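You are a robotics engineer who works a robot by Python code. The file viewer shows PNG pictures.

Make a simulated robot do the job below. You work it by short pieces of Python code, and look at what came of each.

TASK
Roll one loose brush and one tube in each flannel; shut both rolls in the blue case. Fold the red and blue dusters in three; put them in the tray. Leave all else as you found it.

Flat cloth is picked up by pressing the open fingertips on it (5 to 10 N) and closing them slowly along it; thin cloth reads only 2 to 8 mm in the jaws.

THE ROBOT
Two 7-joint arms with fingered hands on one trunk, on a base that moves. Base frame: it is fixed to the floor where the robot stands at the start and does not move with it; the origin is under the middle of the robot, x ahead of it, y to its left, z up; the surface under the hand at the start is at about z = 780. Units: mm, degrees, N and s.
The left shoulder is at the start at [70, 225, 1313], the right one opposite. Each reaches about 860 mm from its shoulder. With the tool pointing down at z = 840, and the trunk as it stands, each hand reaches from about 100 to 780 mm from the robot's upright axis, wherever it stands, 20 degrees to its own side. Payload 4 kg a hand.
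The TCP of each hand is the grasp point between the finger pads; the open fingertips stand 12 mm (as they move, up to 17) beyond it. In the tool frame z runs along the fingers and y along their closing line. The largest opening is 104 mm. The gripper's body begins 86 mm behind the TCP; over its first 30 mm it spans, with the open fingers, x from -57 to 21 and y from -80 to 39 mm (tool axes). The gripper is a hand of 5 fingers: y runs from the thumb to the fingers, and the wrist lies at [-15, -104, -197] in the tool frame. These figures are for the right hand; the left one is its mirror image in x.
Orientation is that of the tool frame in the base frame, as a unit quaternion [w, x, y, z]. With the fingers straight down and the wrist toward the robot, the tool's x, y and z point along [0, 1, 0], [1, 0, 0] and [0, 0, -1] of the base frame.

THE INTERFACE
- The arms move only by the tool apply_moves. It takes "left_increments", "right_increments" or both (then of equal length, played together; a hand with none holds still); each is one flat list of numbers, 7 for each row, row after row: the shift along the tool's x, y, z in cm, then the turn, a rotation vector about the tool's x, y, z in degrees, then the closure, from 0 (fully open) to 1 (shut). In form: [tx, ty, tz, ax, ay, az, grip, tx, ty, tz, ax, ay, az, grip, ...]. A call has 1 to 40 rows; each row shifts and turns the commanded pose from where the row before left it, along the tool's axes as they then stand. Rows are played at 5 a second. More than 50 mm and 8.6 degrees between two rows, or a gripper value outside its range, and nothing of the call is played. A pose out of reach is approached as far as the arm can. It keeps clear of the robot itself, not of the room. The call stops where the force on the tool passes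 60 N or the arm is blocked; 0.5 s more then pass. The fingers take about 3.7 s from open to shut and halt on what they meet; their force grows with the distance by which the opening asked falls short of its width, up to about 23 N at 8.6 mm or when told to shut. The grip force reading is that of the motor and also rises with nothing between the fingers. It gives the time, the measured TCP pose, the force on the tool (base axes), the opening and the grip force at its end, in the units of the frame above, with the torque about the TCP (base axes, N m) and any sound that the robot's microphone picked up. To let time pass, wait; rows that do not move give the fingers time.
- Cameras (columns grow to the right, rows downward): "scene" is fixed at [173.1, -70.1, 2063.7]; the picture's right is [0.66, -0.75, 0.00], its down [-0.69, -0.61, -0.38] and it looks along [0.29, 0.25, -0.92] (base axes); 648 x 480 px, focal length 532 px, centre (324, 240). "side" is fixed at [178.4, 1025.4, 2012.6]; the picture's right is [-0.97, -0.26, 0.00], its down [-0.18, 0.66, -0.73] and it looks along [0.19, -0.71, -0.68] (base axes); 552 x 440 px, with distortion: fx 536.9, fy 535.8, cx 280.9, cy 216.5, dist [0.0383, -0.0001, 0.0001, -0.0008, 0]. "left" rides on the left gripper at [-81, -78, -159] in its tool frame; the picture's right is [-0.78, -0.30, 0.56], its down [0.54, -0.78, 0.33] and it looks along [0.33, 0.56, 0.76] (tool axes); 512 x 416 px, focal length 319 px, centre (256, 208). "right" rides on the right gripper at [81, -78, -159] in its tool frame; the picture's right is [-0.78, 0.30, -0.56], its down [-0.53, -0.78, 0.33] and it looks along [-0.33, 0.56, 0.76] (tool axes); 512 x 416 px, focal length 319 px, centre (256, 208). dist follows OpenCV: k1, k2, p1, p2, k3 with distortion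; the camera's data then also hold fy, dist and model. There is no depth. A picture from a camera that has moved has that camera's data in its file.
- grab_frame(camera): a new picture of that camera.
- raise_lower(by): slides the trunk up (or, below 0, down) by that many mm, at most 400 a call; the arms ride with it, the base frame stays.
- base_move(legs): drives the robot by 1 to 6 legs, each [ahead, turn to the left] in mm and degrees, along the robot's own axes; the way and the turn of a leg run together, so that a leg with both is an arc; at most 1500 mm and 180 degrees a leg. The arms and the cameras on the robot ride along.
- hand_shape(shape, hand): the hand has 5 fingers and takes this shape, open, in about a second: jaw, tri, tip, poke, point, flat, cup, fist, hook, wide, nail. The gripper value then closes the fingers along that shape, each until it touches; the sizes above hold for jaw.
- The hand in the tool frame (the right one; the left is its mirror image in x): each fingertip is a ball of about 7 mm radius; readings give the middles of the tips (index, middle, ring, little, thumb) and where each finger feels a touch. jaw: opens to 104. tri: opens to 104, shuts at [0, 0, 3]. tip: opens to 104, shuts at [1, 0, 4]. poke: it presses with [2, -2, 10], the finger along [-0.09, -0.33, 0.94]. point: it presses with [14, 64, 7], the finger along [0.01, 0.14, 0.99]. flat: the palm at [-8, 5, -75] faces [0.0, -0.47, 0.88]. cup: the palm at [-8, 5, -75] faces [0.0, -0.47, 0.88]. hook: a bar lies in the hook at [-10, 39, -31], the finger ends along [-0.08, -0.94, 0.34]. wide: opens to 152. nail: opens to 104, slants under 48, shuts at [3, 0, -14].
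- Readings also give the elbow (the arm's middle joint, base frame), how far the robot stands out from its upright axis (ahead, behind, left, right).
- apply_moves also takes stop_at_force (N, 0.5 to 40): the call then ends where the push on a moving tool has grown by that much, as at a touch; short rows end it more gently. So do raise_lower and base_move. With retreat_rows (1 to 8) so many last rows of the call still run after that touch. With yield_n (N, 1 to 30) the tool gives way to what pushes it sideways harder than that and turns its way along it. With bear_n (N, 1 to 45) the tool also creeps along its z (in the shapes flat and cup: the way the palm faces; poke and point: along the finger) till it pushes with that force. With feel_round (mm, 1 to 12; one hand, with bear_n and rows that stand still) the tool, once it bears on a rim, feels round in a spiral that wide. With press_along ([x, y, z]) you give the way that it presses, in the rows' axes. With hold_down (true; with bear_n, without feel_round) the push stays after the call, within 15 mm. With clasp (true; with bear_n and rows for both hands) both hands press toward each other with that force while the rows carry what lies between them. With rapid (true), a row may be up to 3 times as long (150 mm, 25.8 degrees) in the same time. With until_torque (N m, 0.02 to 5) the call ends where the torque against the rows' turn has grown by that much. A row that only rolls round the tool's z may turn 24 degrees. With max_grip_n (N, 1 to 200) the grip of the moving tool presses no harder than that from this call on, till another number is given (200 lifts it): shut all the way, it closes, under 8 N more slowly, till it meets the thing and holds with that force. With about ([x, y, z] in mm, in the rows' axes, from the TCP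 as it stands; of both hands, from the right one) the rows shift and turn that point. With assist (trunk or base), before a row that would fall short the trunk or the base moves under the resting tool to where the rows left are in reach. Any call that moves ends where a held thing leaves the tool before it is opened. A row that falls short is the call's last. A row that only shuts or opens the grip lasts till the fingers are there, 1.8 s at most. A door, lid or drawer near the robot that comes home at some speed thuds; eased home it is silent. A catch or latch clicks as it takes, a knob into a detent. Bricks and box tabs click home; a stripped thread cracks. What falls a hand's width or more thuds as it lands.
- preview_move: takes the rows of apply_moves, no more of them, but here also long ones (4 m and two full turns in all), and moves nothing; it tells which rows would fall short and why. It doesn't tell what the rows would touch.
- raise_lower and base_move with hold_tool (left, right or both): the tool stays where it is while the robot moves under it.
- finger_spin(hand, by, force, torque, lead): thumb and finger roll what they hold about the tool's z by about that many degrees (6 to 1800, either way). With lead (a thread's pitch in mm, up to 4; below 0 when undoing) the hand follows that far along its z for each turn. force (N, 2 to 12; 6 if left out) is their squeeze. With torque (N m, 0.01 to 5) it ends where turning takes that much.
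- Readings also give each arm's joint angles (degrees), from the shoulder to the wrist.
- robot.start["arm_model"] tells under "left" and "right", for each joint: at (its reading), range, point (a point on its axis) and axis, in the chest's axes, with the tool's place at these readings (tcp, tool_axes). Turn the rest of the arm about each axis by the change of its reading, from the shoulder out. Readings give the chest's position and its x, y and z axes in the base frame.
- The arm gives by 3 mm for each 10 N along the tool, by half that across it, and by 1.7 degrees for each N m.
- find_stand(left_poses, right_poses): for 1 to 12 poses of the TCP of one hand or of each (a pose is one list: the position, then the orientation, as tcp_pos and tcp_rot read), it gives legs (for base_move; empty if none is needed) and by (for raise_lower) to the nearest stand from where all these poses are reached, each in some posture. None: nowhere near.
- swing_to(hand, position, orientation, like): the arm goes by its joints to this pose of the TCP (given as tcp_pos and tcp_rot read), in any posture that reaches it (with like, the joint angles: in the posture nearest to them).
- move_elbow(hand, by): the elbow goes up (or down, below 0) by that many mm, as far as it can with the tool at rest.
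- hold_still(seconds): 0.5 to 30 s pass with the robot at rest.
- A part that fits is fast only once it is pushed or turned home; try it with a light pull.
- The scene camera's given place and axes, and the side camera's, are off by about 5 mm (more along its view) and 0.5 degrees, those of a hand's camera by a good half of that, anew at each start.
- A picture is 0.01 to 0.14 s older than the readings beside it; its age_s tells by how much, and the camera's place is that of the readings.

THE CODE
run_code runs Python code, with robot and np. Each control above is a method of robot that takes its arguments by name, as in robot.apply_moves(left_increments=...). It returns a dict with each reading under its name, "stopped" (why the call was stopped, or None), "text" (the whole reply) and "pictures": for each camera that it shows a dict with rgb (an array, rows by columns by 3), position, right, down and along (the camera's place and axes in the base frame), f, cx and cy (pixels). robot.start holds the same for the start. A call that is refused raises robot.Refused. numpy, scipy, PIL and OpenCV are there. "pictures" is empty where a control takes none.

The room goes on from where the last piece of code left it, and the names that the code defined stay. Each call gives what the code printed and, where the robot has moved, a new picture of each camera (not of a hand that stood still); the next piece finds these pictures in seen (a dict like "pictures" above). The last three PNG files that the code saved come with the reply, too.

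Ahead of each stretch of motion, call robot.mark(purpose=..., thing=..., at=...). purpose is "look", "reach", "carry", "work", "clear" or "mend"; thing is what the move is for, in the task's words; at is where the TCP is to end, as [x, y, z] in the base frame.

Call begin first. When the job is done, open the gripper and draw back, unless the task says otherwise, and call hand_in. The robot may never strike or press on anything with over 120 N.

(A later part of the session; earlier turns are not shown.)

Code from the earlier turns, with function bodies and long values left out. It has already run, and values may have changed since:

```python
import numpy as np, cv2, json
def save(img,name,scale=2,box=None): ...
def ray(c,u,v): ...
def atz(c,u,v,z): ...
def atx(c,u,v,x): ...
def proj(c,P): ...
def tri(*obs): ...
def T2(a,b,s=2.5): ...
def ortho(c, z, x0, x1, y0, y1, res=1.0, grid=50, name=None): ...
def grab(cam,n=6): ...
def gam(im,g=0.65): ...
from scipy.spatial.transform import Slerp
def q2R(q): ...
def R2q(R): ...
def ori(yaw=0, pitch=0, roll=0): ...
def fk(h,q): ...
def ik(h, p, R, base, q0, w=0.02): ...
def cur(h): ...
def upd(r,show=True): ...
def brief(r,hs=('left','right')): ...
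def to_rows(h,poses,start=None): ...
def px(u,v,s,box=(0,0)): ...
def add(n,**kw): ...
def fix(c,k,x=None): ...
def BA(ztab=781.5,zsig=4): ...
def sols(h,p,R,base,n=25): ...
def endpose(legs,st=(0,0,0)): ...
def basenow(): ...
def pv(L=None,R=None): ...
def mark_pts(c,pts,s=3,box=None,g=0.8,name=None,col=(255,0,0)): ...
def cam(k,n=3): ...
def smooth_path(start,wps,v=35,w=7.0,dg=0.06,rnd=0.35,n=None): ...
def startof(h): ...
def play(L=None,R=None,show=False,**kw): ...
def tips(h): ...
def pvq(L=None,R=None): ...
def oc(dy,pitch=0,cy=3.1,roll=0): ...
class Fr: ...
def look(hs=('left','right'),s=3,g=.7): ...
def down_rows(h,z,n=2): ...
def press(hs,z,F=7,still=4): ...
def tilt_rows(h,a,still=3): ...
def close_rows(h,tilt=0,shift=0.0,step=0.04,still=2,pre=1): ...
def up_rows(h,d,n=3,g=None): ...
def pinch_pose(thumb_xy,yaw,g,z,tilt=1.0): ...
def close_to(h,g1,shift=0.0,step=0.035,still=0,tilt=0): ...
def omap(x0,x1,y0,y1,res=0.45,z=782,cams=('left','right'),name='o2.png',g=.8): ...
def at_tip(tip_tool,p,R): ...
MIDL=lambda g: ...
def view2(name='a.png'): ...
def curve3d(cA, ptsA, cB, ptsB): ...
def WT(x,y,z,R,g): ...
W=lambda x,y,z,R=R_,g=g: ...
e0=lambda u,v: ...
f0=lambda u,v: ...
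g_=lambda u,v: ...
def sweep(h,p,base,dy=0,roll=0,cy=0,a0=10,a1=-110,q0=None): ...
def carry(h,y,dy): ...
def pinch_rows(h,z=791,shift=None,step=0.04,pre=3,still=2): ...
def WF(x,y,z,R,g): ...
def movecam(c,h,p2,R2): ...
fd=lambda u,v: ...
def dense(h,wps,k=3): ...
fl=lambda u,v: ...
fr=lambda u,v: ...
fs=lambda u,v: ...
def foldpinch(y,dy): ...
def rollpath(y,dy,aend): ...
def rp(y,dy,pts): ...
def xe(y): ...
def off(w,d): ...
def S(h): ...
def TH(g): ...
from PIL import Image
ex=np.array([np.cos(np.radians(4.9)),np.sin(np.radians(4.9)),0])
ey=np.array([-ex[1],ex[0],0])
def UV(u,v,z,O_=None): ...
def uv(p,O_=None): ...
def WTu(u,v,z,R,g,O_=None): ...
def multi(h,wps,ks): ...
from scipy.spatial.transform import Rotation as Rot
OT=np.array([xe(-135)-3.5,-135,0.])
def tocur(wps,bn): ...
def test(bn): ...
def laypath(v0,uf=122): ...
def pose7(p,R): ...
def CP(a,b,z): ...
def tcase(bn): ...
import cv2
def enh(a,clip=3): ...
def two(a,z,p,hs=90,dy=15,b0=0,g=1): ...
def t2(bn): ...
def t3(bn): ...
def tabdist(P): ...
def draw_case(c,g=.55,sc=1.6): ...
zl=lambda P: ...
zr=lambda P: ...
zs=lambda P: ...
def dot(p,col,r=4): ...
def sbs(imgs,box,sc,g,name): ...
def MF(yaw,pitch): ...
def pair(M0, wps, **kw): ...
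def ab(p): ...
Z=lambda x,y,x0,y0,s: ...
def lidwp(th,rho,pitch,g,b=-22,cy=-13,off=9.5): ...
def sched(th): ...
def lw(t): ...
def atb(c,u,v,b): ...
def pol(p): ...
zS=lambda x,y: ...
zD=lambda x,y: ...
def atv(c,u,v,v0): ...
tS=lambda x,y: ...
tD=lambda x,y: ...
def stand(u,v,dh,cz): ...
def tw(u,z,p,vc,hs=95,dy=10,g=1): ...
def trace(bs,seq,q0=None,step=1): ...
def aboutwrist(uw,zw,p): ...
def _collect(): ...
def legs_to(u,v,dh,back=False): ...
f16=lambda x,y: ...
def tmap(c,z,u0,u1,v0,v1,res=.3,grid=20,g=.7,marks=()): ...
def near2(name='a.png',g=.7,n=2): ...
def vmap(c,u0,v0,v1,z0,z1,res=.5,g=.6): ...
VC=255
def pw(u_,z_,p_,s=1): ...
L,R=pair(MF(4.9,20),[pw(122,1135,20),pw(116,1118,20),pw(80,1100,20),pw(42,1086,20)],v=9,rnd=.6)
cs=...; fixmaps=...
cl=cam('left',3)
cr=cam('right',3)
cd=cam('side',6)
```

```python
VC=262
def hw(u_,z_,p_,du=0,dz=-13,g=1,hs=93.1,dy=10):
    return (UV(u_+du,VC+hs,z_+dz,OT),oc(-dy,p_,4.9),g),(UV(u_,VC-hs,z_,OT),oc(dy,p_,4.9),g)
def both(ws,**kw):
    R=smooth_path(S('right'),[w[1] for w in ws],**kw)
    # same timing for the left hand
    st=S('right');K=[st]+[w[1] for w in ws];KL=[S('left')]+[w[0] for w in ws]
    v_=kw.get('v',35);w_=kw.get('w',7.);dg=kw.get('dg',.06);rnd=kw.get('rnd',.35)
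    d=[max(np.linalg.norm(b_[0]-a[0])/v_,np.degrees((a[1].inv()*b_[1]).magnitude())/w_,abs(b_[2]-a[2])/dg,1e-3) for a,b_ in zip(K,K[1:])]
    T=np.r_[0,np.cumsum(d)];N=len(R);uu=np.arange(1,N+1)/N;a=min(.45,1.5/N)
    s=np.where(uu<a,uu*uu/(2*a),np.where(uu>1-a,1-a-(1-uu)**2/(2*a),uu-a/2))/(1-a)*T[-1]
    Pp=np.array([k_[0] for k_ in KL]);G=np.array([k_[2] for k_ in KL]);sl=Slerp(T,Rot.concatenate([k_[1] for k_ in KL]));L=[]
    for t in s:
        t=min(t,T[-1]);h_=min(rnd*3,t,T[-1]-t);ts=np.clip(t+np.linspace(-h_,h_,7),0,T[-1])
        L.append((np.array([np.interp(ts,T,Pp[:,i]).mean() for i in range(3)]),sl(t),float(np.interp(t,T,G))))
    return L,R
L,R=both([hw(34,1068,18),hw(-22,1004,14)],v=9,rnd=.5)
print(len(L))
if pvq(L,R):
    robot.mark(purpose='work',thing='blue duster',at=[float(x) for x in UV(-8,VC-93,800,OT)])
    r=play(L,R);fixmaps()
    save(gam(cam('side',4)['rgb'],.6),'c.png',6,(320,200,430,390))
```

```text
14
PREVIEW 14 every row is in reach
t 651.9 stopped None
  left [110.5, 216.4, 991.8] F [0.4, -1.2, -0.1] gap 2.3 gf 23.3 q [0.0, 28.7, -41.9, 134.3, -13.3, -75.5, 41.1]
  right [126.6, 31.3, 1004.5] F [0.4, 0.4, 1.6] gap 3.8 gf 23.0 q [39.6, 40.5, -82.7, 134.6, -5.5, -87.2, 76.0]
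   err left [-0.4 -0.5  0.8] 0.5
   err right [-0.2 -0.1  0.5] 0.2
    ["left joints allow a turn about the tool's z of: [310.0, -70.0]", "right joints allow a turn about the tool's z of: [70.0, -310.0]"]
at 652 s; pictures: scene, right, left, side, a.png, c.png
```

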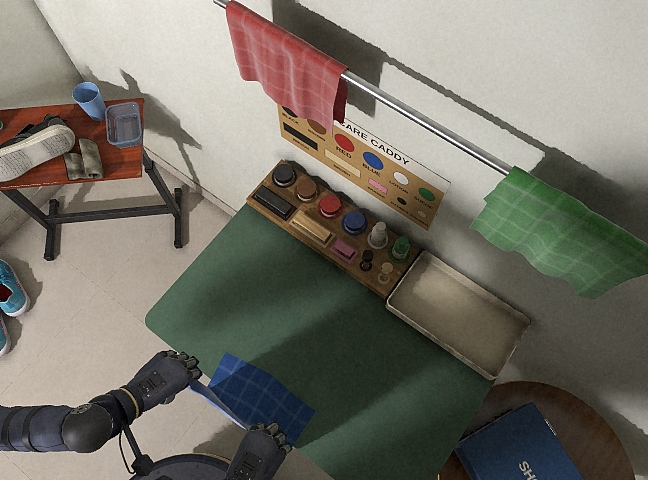

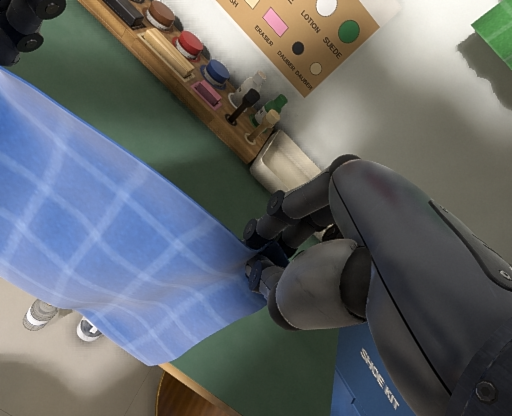

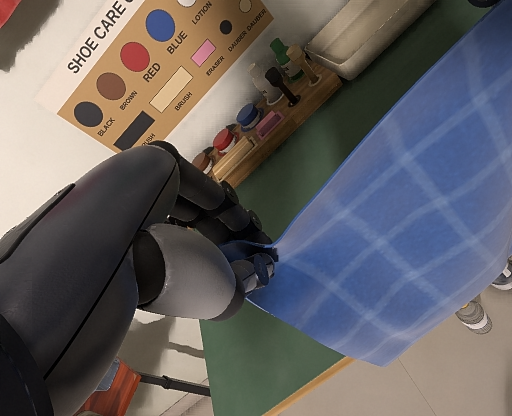

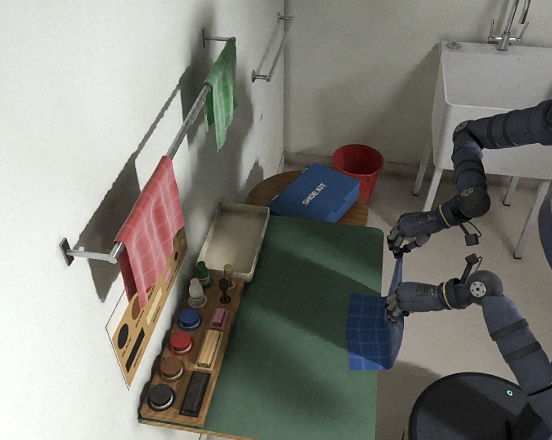

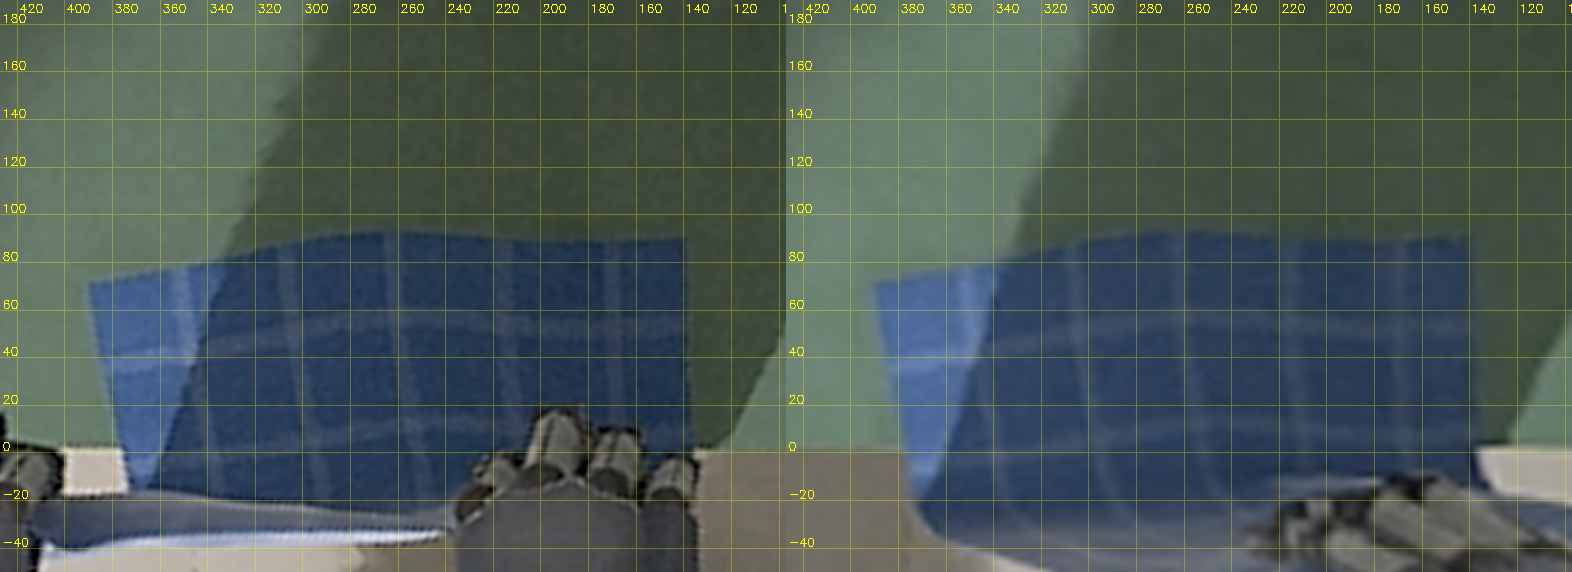

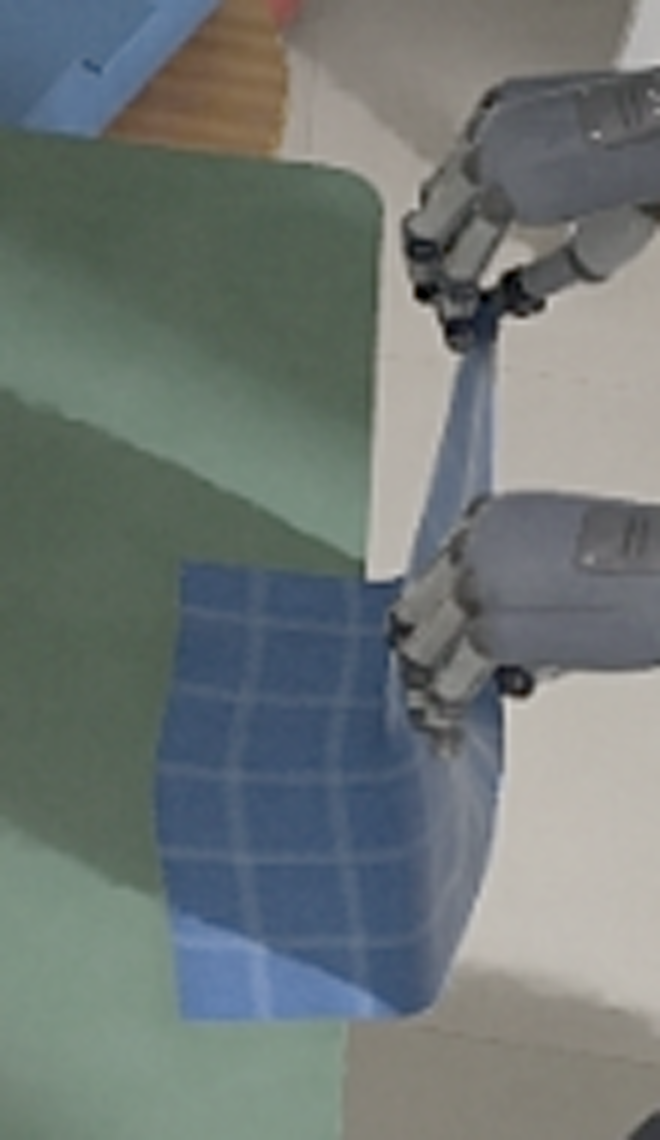

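```python
cl=cam('left',2);cr=cam('right',2)
print('shoes',uv(tri((cl,477,325),(cr,36,322))[0],OT),[uv(atz(cr,*q,30),OT) for q in [(32,328),(88,338)]])
L,R=both([hw(-10,990,10,dz=-10),hw(88,891,4,dz=-9)],v=9,rnd=.4)
print(len(L))
if pvq(L,R):
    robot.mark(purpose='work',thing='blue duster',at=[float(x) for x in UV(-8,VC-93,800,OT)])
    r=play(L,R);fixmaps()
    save(gam(cam('side',4)['rgb'],.6),'c.png',6,(320,230,430,390))
    omap(90,300,-20,280,res=.4)
```

```text
shoes [ 306.  267. -349.] [array([175., 255.,  30.]), array([235., 114.,  30.])]
20
PREVIEW 20 every row is in reach
t 656.9 stopped None
  left [220.9, 225.7, 882.3] F [0.1, 1.4, 0.4] gap 2.3 gf 23.0 q [14.5, 21.5, -40.4, 99.6, 2.3, -61.7, 35.7]
  right [236.2, 41.1, 892.0] F [-3.2, -0.3, 0.2] gap 3.8 gf 23.2 q [43.5, 33.2, -80.5, 100.1, 9.9, -62.0, 70.2]
   err left [ 0.4 -0.6  0.3] 0.6
   err right [-0.2  0.3  1. ] 0.4
    ["left joints allow a turn about the tool's z of: [210.0, -70.0]", "right joints allow a turn about the tool's z of: [100.0, -50.0]"]
at 657 s; pictures: scene, right, left, side, a.png, c.png, o2.png
```

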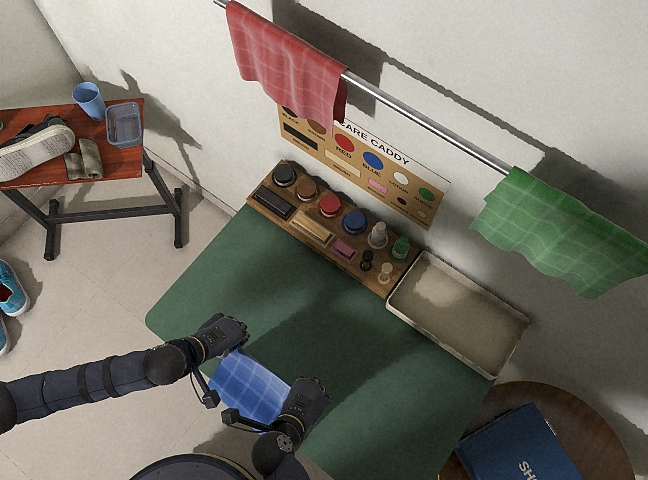

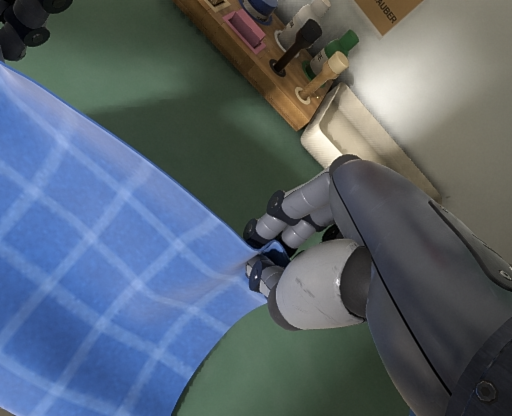

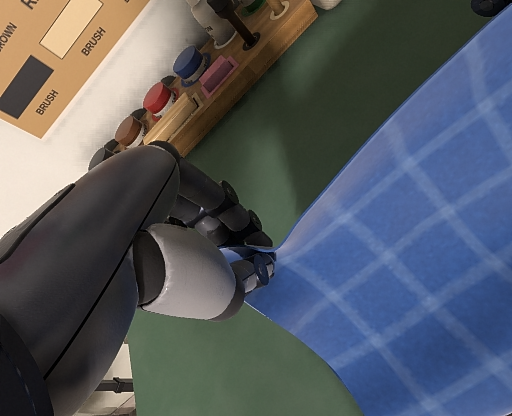

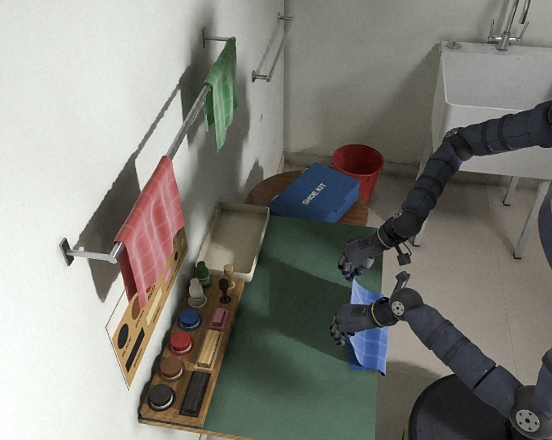

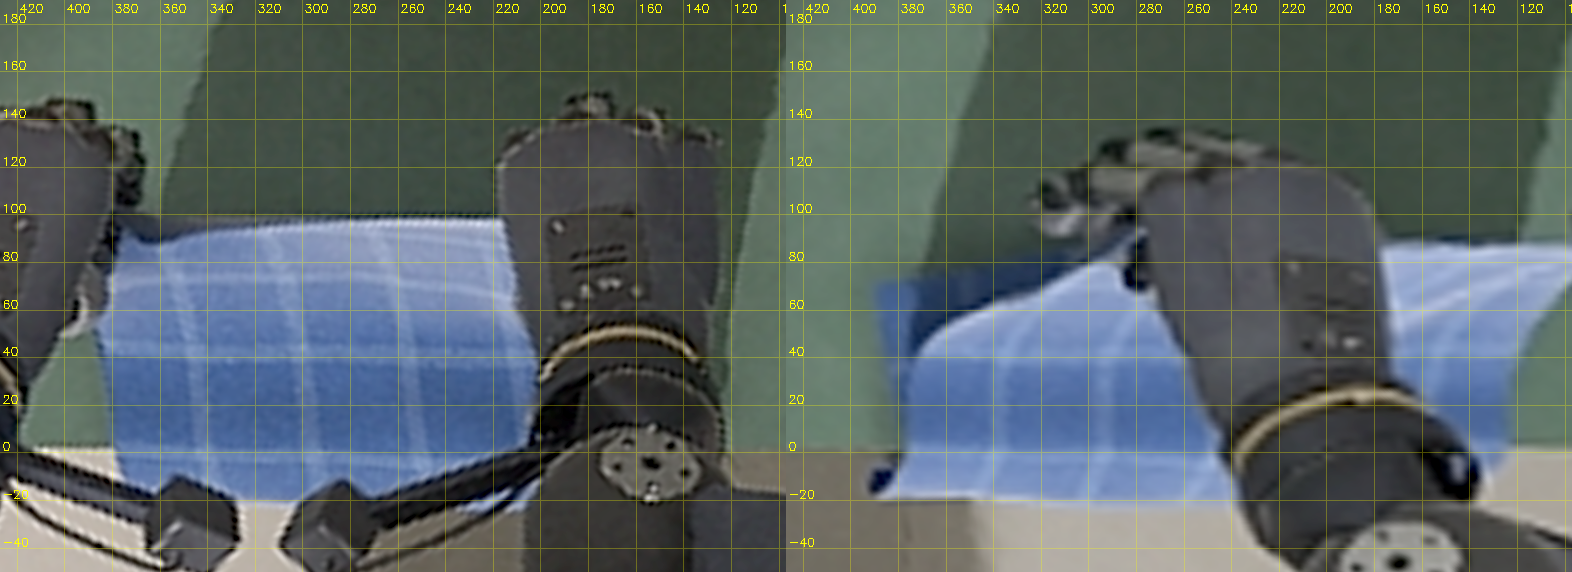

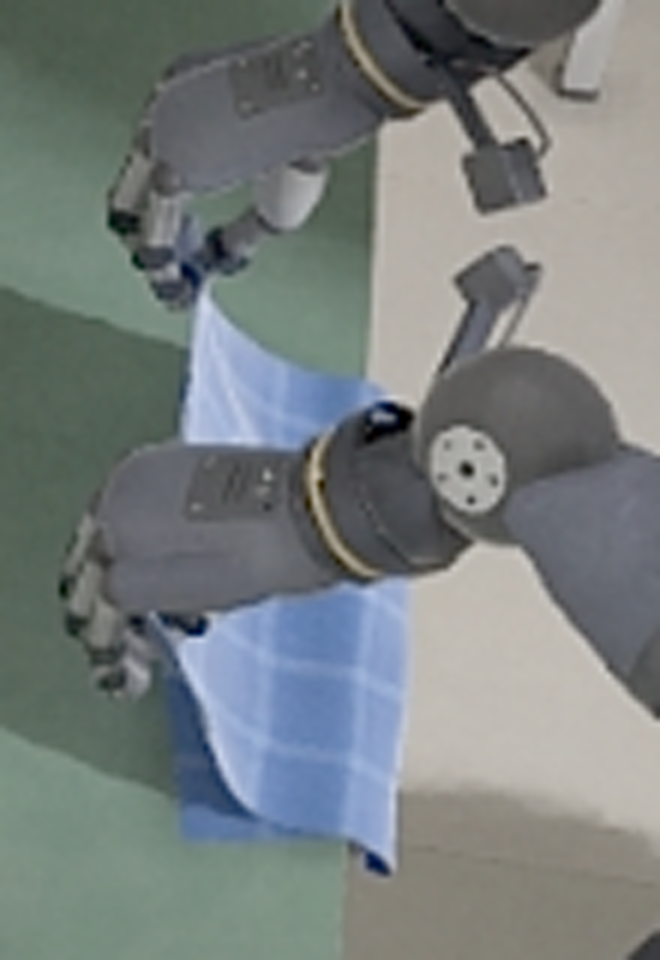

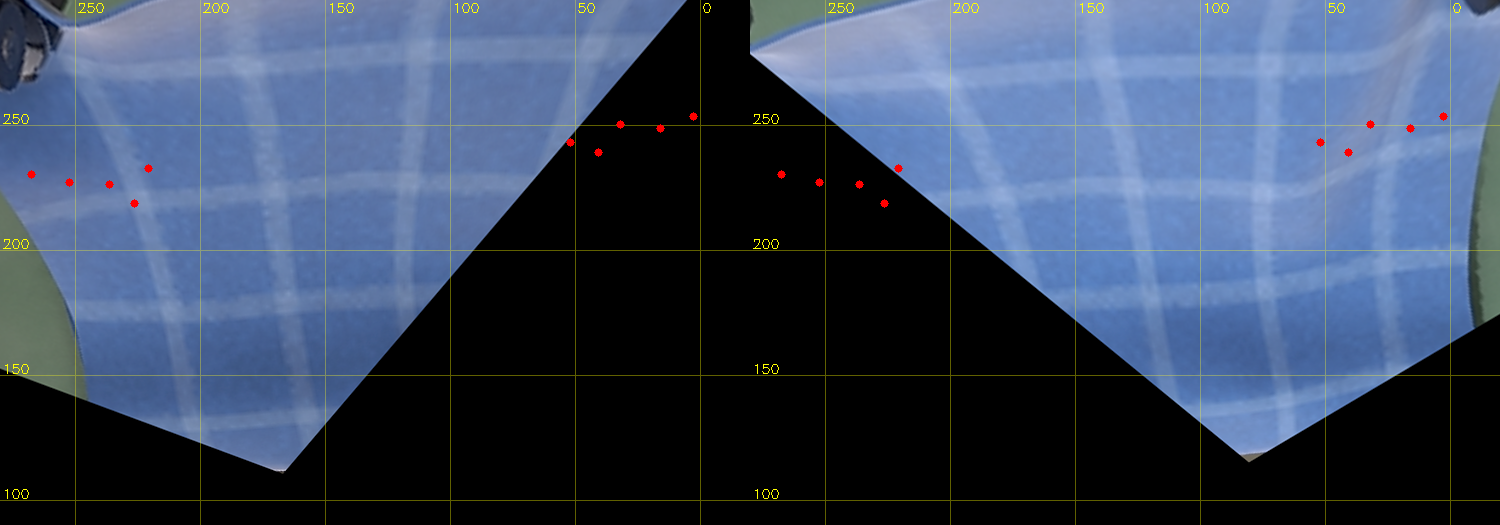

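```python
L,R=both([hw(93,880,6,du=2,dz=-9),hw(48,843,24,du=6,dz=-5),hw(-8,802,42,du=11,dz=0)],v=8,w=3,rnd=.5)
print(len(L))
if pvq(L,R):
    robot.mark(purpose='work',thing='blue duster',at=[float(x) for x in R[-1][0]])
    r=play(L,R);fixmaps(z=785)
    save(gam(cam('side',4)['rgb'],.6),'c.png',6,(320,250,430,400))
    Image.fromarray(np.hstack([tmap(cam(k,2),786,-60,130,VC-160,VC+160,.42,g=.7) for k in ('left','right')])).save('b.png')
```

```text
19
PREVIEW 19 every row is in reach
t 661.0 stopped None
  left [135.8, 218.8, 802.2] F [1.2, 0.0, 0.5] gap 2.3 gf 23.4 q [-13.2, 15.7, -37.7, 84.1, -105.2, -33.6, 113.1]
  right [140.5, 33.1, 802.9] F [-0.1, 2.8, 3.4] gap 3.8 gf 22.8 q [16.1, 27.8, -88.6, 84.2, -69.6, -68.7, 112.9]
   err left [ 0.  -0.3  0.2] 0.3
   err right [-0.2  0.5  0.9] 0.3
    ["left joints allow a turn about the tool's z of: [300.0, -60.0]", "right joints allow a turn about the tool's z of: [130.0, -300.0]"]
at 661 s; pictures: scene, right, left, side, a.png, c.png, b.png
```

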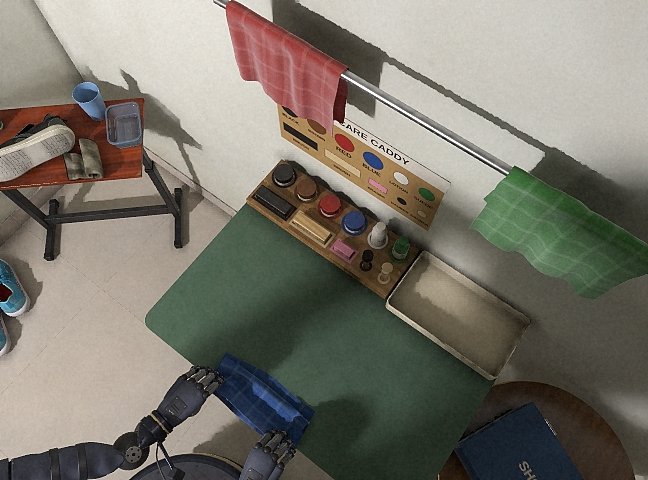

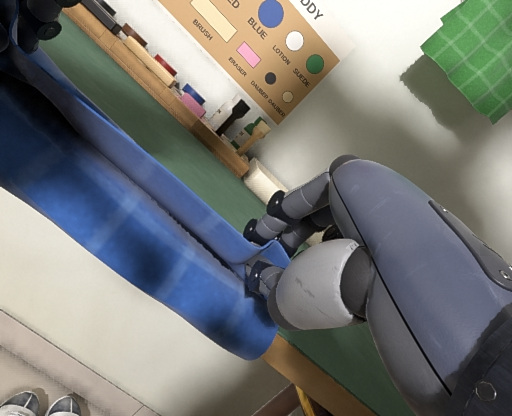

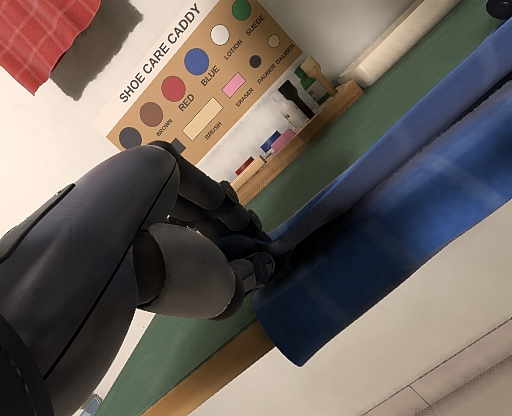

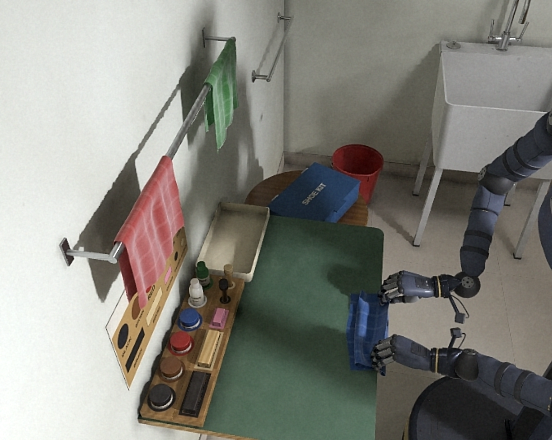

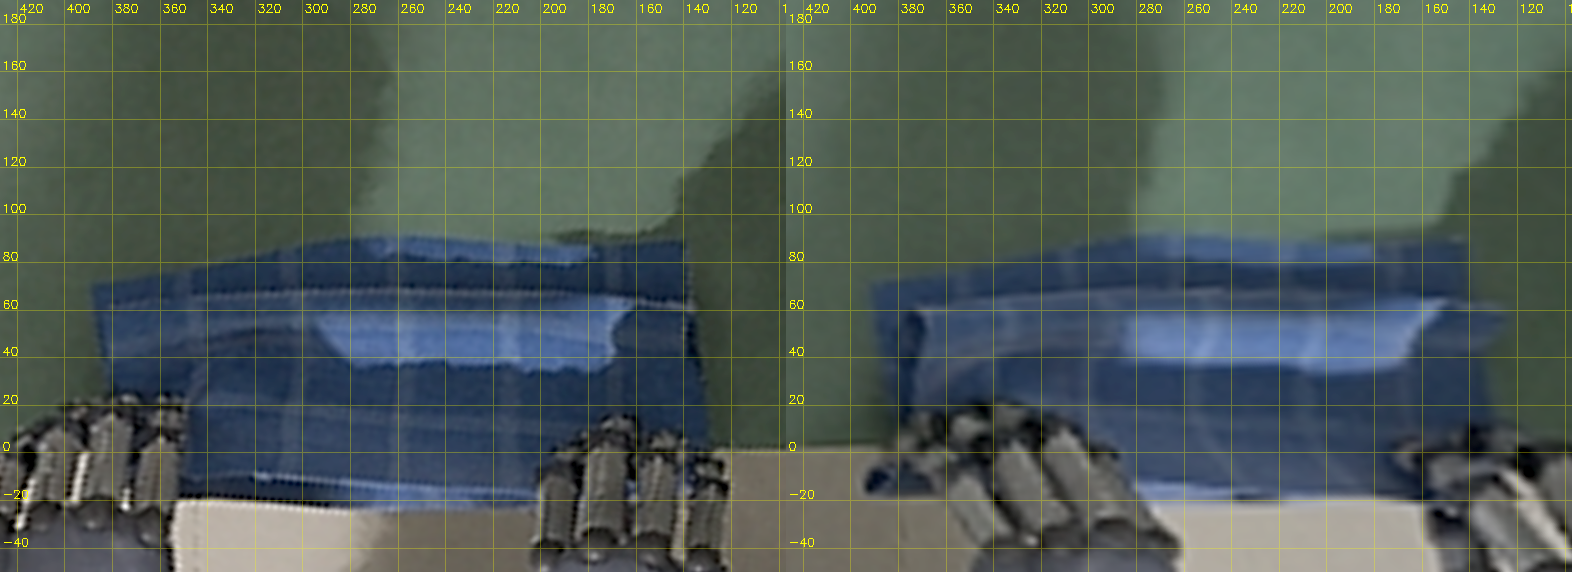

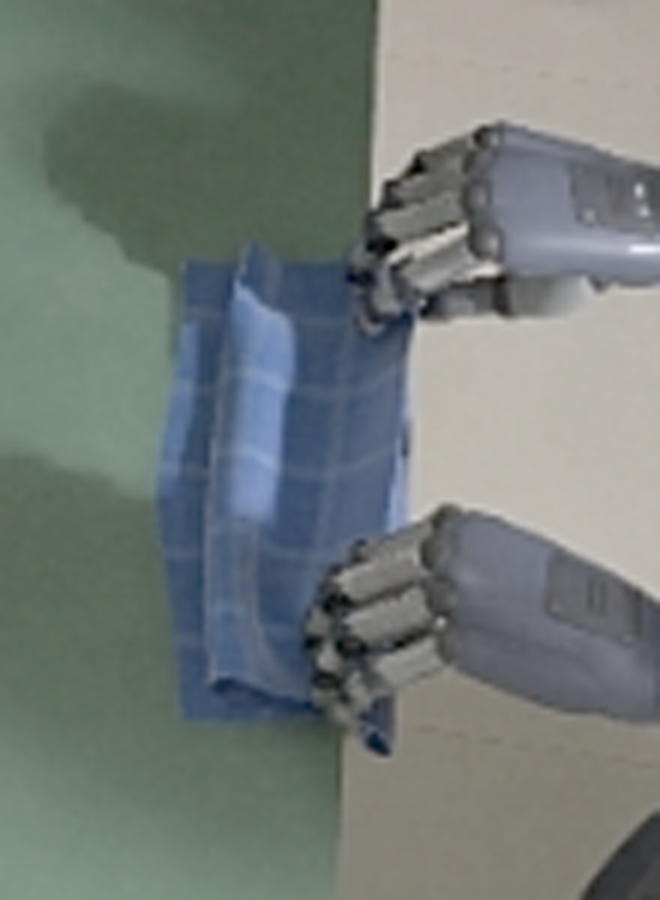

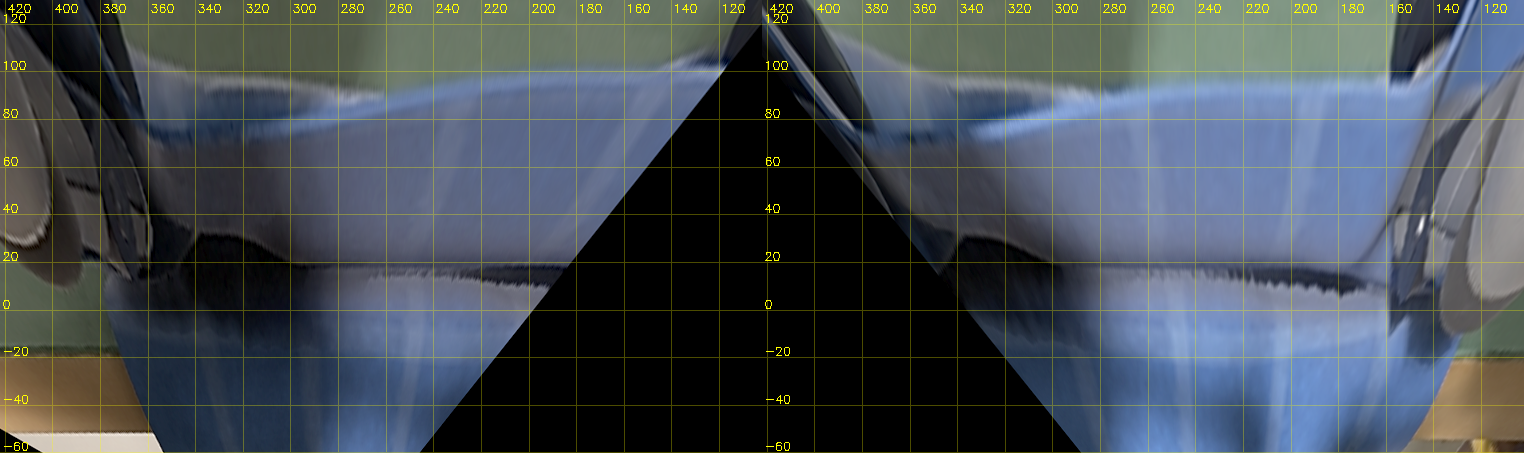

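```python
L,R=both([hw(45,858,24,du=5,dz=-5),hw(98,884,8,du=-2,dz=-9),hw(158,860,-4,du=-11,dz=-5)],v=11,w=4,rnd=.5)
print(len(L))
if pvq(L,R):
    robot.mark(purpose='mend',thing='blue duster',at=[float(x) for x in R[-1][0]])
    r=play(L,R);fixmaps(z=785)
    save(gam(cam('side',4)['rgb'],.6),'c.png',6,(300,240,410,390))
```

```text
20
PREVIEW 20 every row is in reach
t 665.7 stopped None
  left [279.1, 231.0, 855.9] F [-0.9, 2.9, -1.0] gap 2.3 gf 23.0 q [25.6, 14.7, -38.4, 79.2, 13.0, -61.2, 26.4]
  right [306.2, 47.5, 861.1] F [-2.2, -0.2, -0.3] gap 3.8 gf 22.5 q [49.0, 24.1, -78.3, 76.3, 27.5, -53.2, 55.4]
   err left [-0.1 -0.4  0.9] 0.3
   err right [0.1 0.7 1.1] 0.5
    ["left joints allow a turn about the tool's z of: [90.0, -80.0]", "right joints allow a turn about the tool's z of: [90.0, -90.0]"]
at 666 s; pictures: scene, right, left, side, a.png, c.png
```

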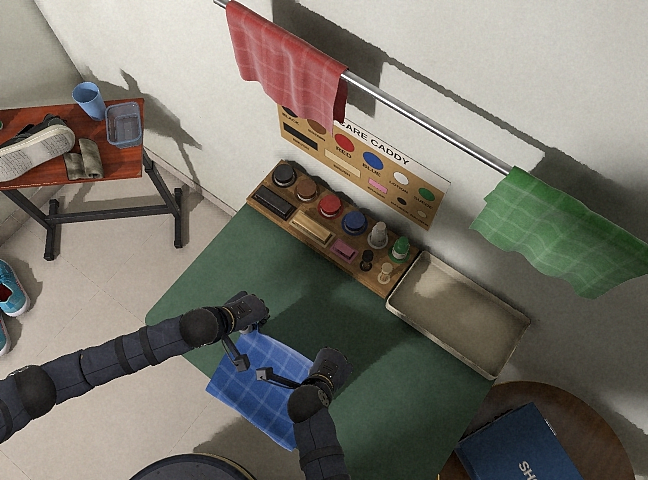

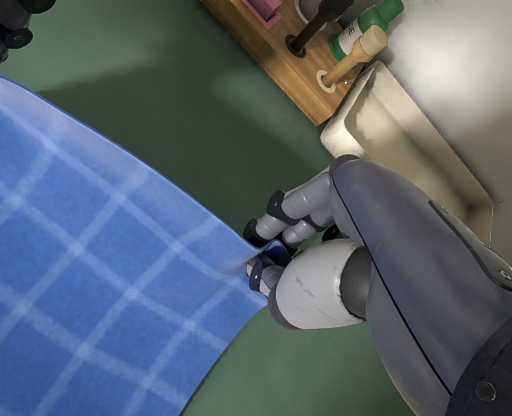

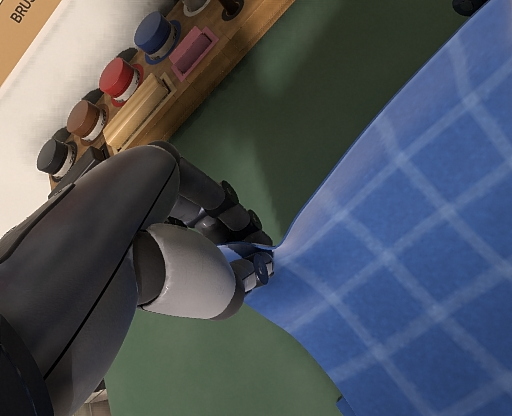

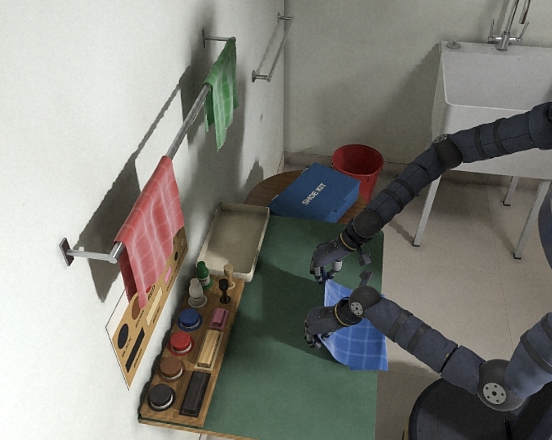

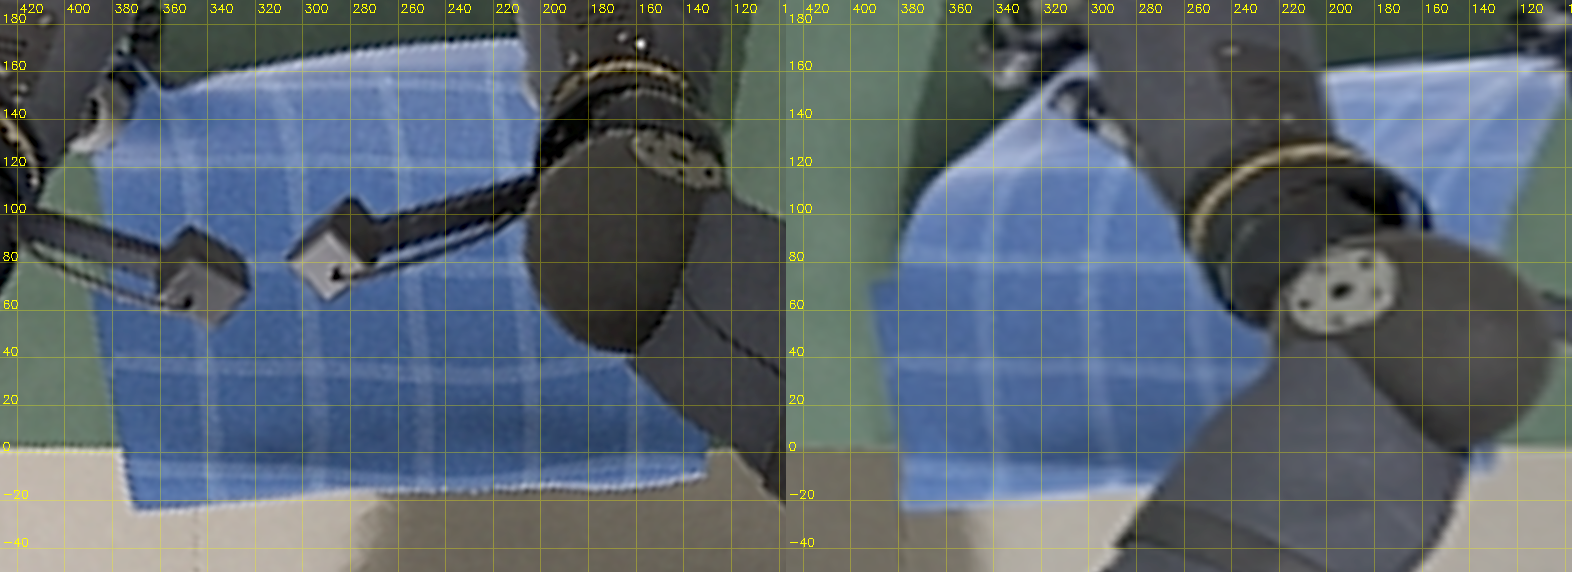

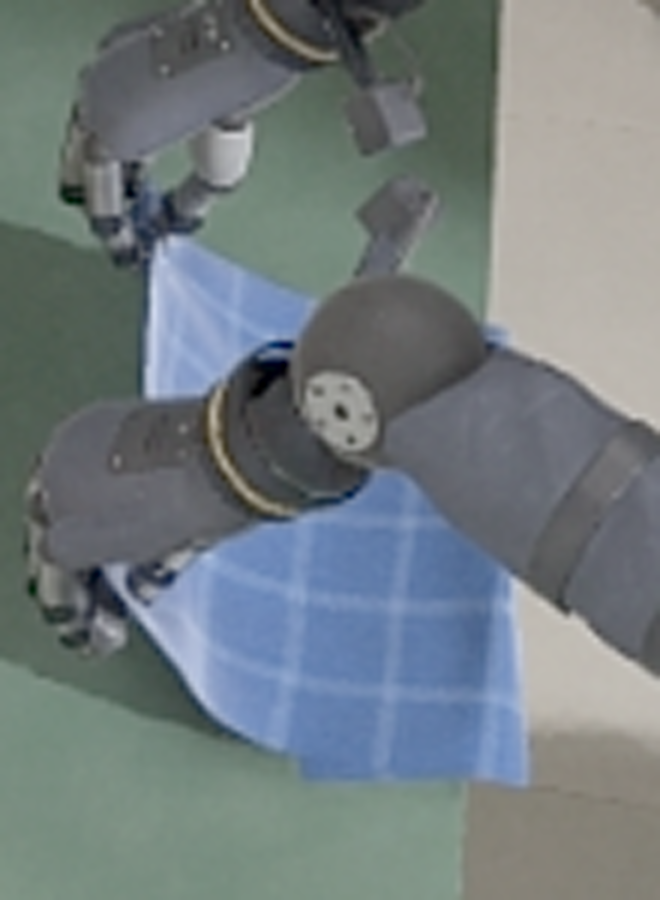

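```python
L,R=both([hw(128,876,2,du=-7,dz=-7),hw(92,882,10,du=-1,dz=-9),hw(46,848,26,du=4,dz=-6),hw(-9,802,42,du=9,dz=0)],v=9,w=3,rnd=.5)
print(len(L))
if pvq(L,R):
    robot.mark(purpose='work',thing='blue duster',at=[float(x) for x in R[-1][0]])
    r=play(L,R);fixmaps(z=785)
    save(gam(cam('side',4)['rgb'],.6),'c.png',6,(320,250,430,400))
    near2('b.png',.5)
```

```text
24
PREVIEW 24 every row is in reach
t 671.0 stopped None
  left [132.3, 218.3, 802.4] F [-0.1, 1.2, 0.5] gap 1.7 gf 22.9 q [-13.4, 16.0, -38.2, 84.3, -105.2, -34.3, 113.5]
  right [139.9, 32.6, 802.6] F [-0.2, 1.3, 2.9] gap 3.5 gf 23.2 q [15.4, 27.7, -87.8, 83.7, -70.8, -68.4, 113.4]
   err left [-0.5 -0.5  0.4] 0.2
   err right [0.2 0.1 0.6] 0.4
    ["left joints allow a turn about the tool's z of: [300.0, -60.0]", "right joints allow a turn about the tool's z of: [130.0, -300.0]"]
at 671 s; pictures: scene, right, left, side, a.png, c.png, b.png
```

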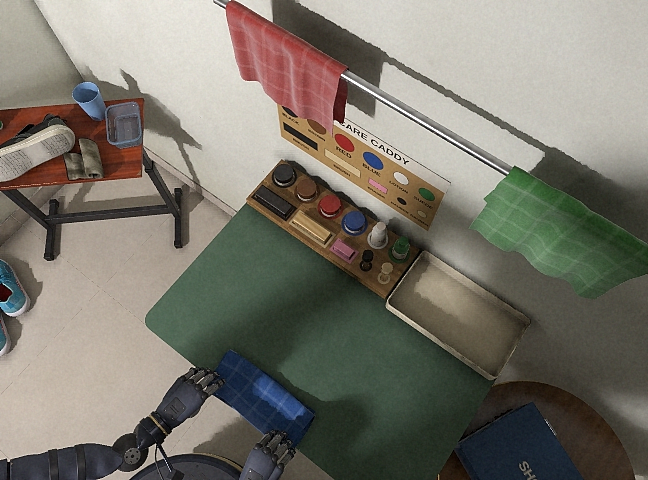

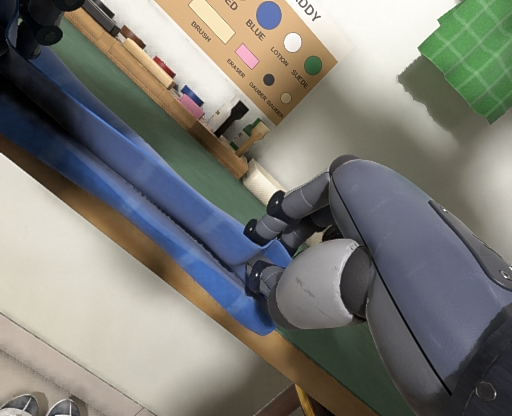

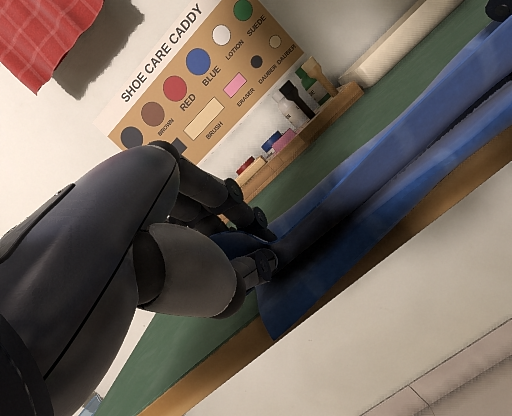

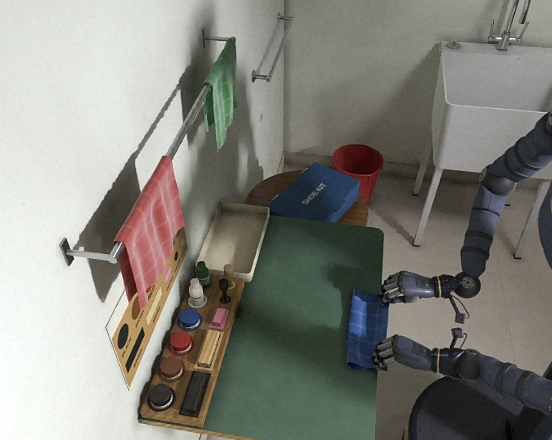

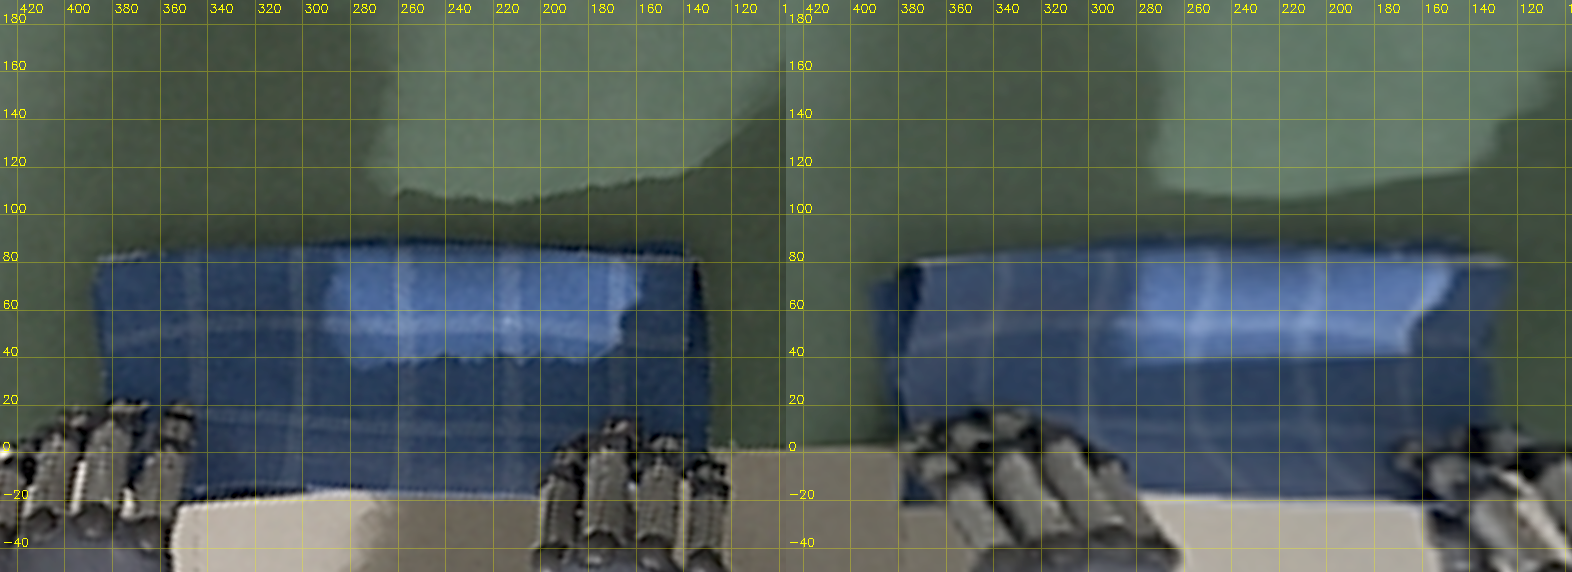

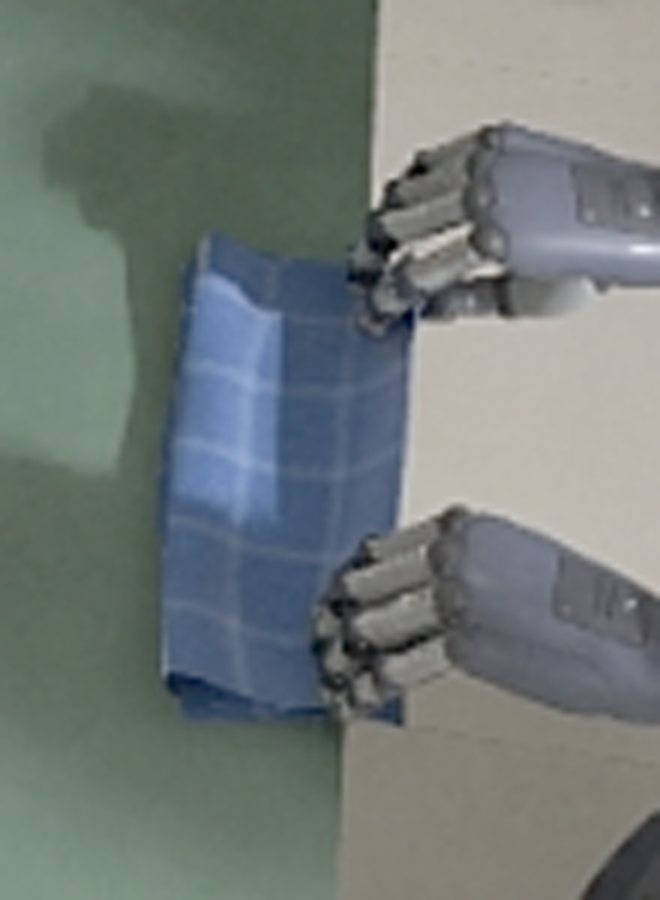

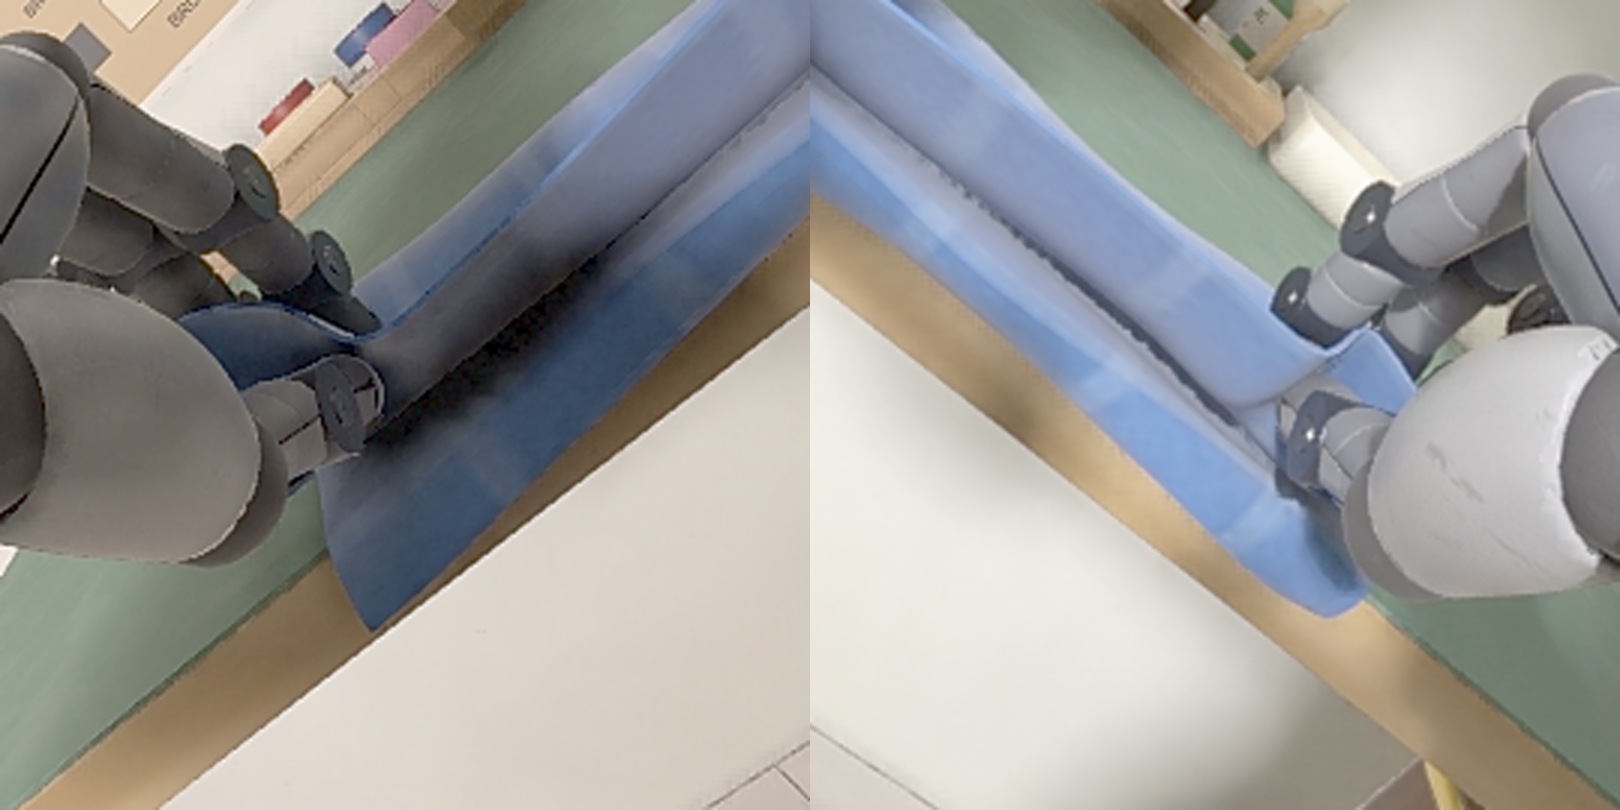

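```python
def tb(ul,ur,z_,g,p_=42,hs=93.1,dy=10):
    return WTu(ul,VC+hs+1.4,z_,oc(-dy,p_,4.9),g,OT),WTu(ur,VC-hs-1.4,z_,oc(dy,p_,4.9),g,OT)
print([uv(tips(h)[4],OT) for h in ('left','right')])
s1=tb(-5,-14,795,.72);s2=tb(-44,-44,794,.6);s3=tb(-44,-42,756,.22)
L=multi('left',[s1[0]],[7]);R=multi('right',[s1[1]],[7])
L+=smooth_path(s1[0],[s2[0]],n=6)+smooth_path(s2[0],[s3[0]],n=8);R+=smooth_path(s1[1],[s2[1]],n=6)+smooth_path(s2[1],[s3[1]],n=8)
if pvq(L,R):
    robot.mark(purpose='clear',thing='blue duster',at=[float(x) for x in R[-1][0]])
    r=play(L,R);fixmaps(z=785)
    save(gam(cam('side',4)['rgb'],.6),'c.png',6,(320,250,430,400))
    near2('b.png',.5)
```

```text
[array([ -1., 352., 801.]), array([ -8., 168., 806.])]
PREVIEW 21 every row is in reach
t 675.7 stopped None
  left [122.9, 211.0, 790.8] F [0.4, 0.6, 0.3] gap 80.3 gf 0.0 q [-12.9, 15.7, -40.6, 81.5, -106.8, -37.0, 116.0]
  right [140.6, 40.0, 790.4] F [-1.7, 0.2, 1.6] gap 83.8 gf 0.0 q [15.4, 25.4, -88.2, 79.7, -71.5, -68.2, 115.2]
   err left [-0.4  0.1  1. ] 0.3
   err right [0.6 0.4 0.6] 0.4
    ["left joints allow a turn about the tool's z of: [300.0, -60.0]", "right joints allow a turn about the tool's z of: [120.0, -300.0]"]
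at 676 s; pictures: scene, right, left, side, a.png, c.png, b.png
```

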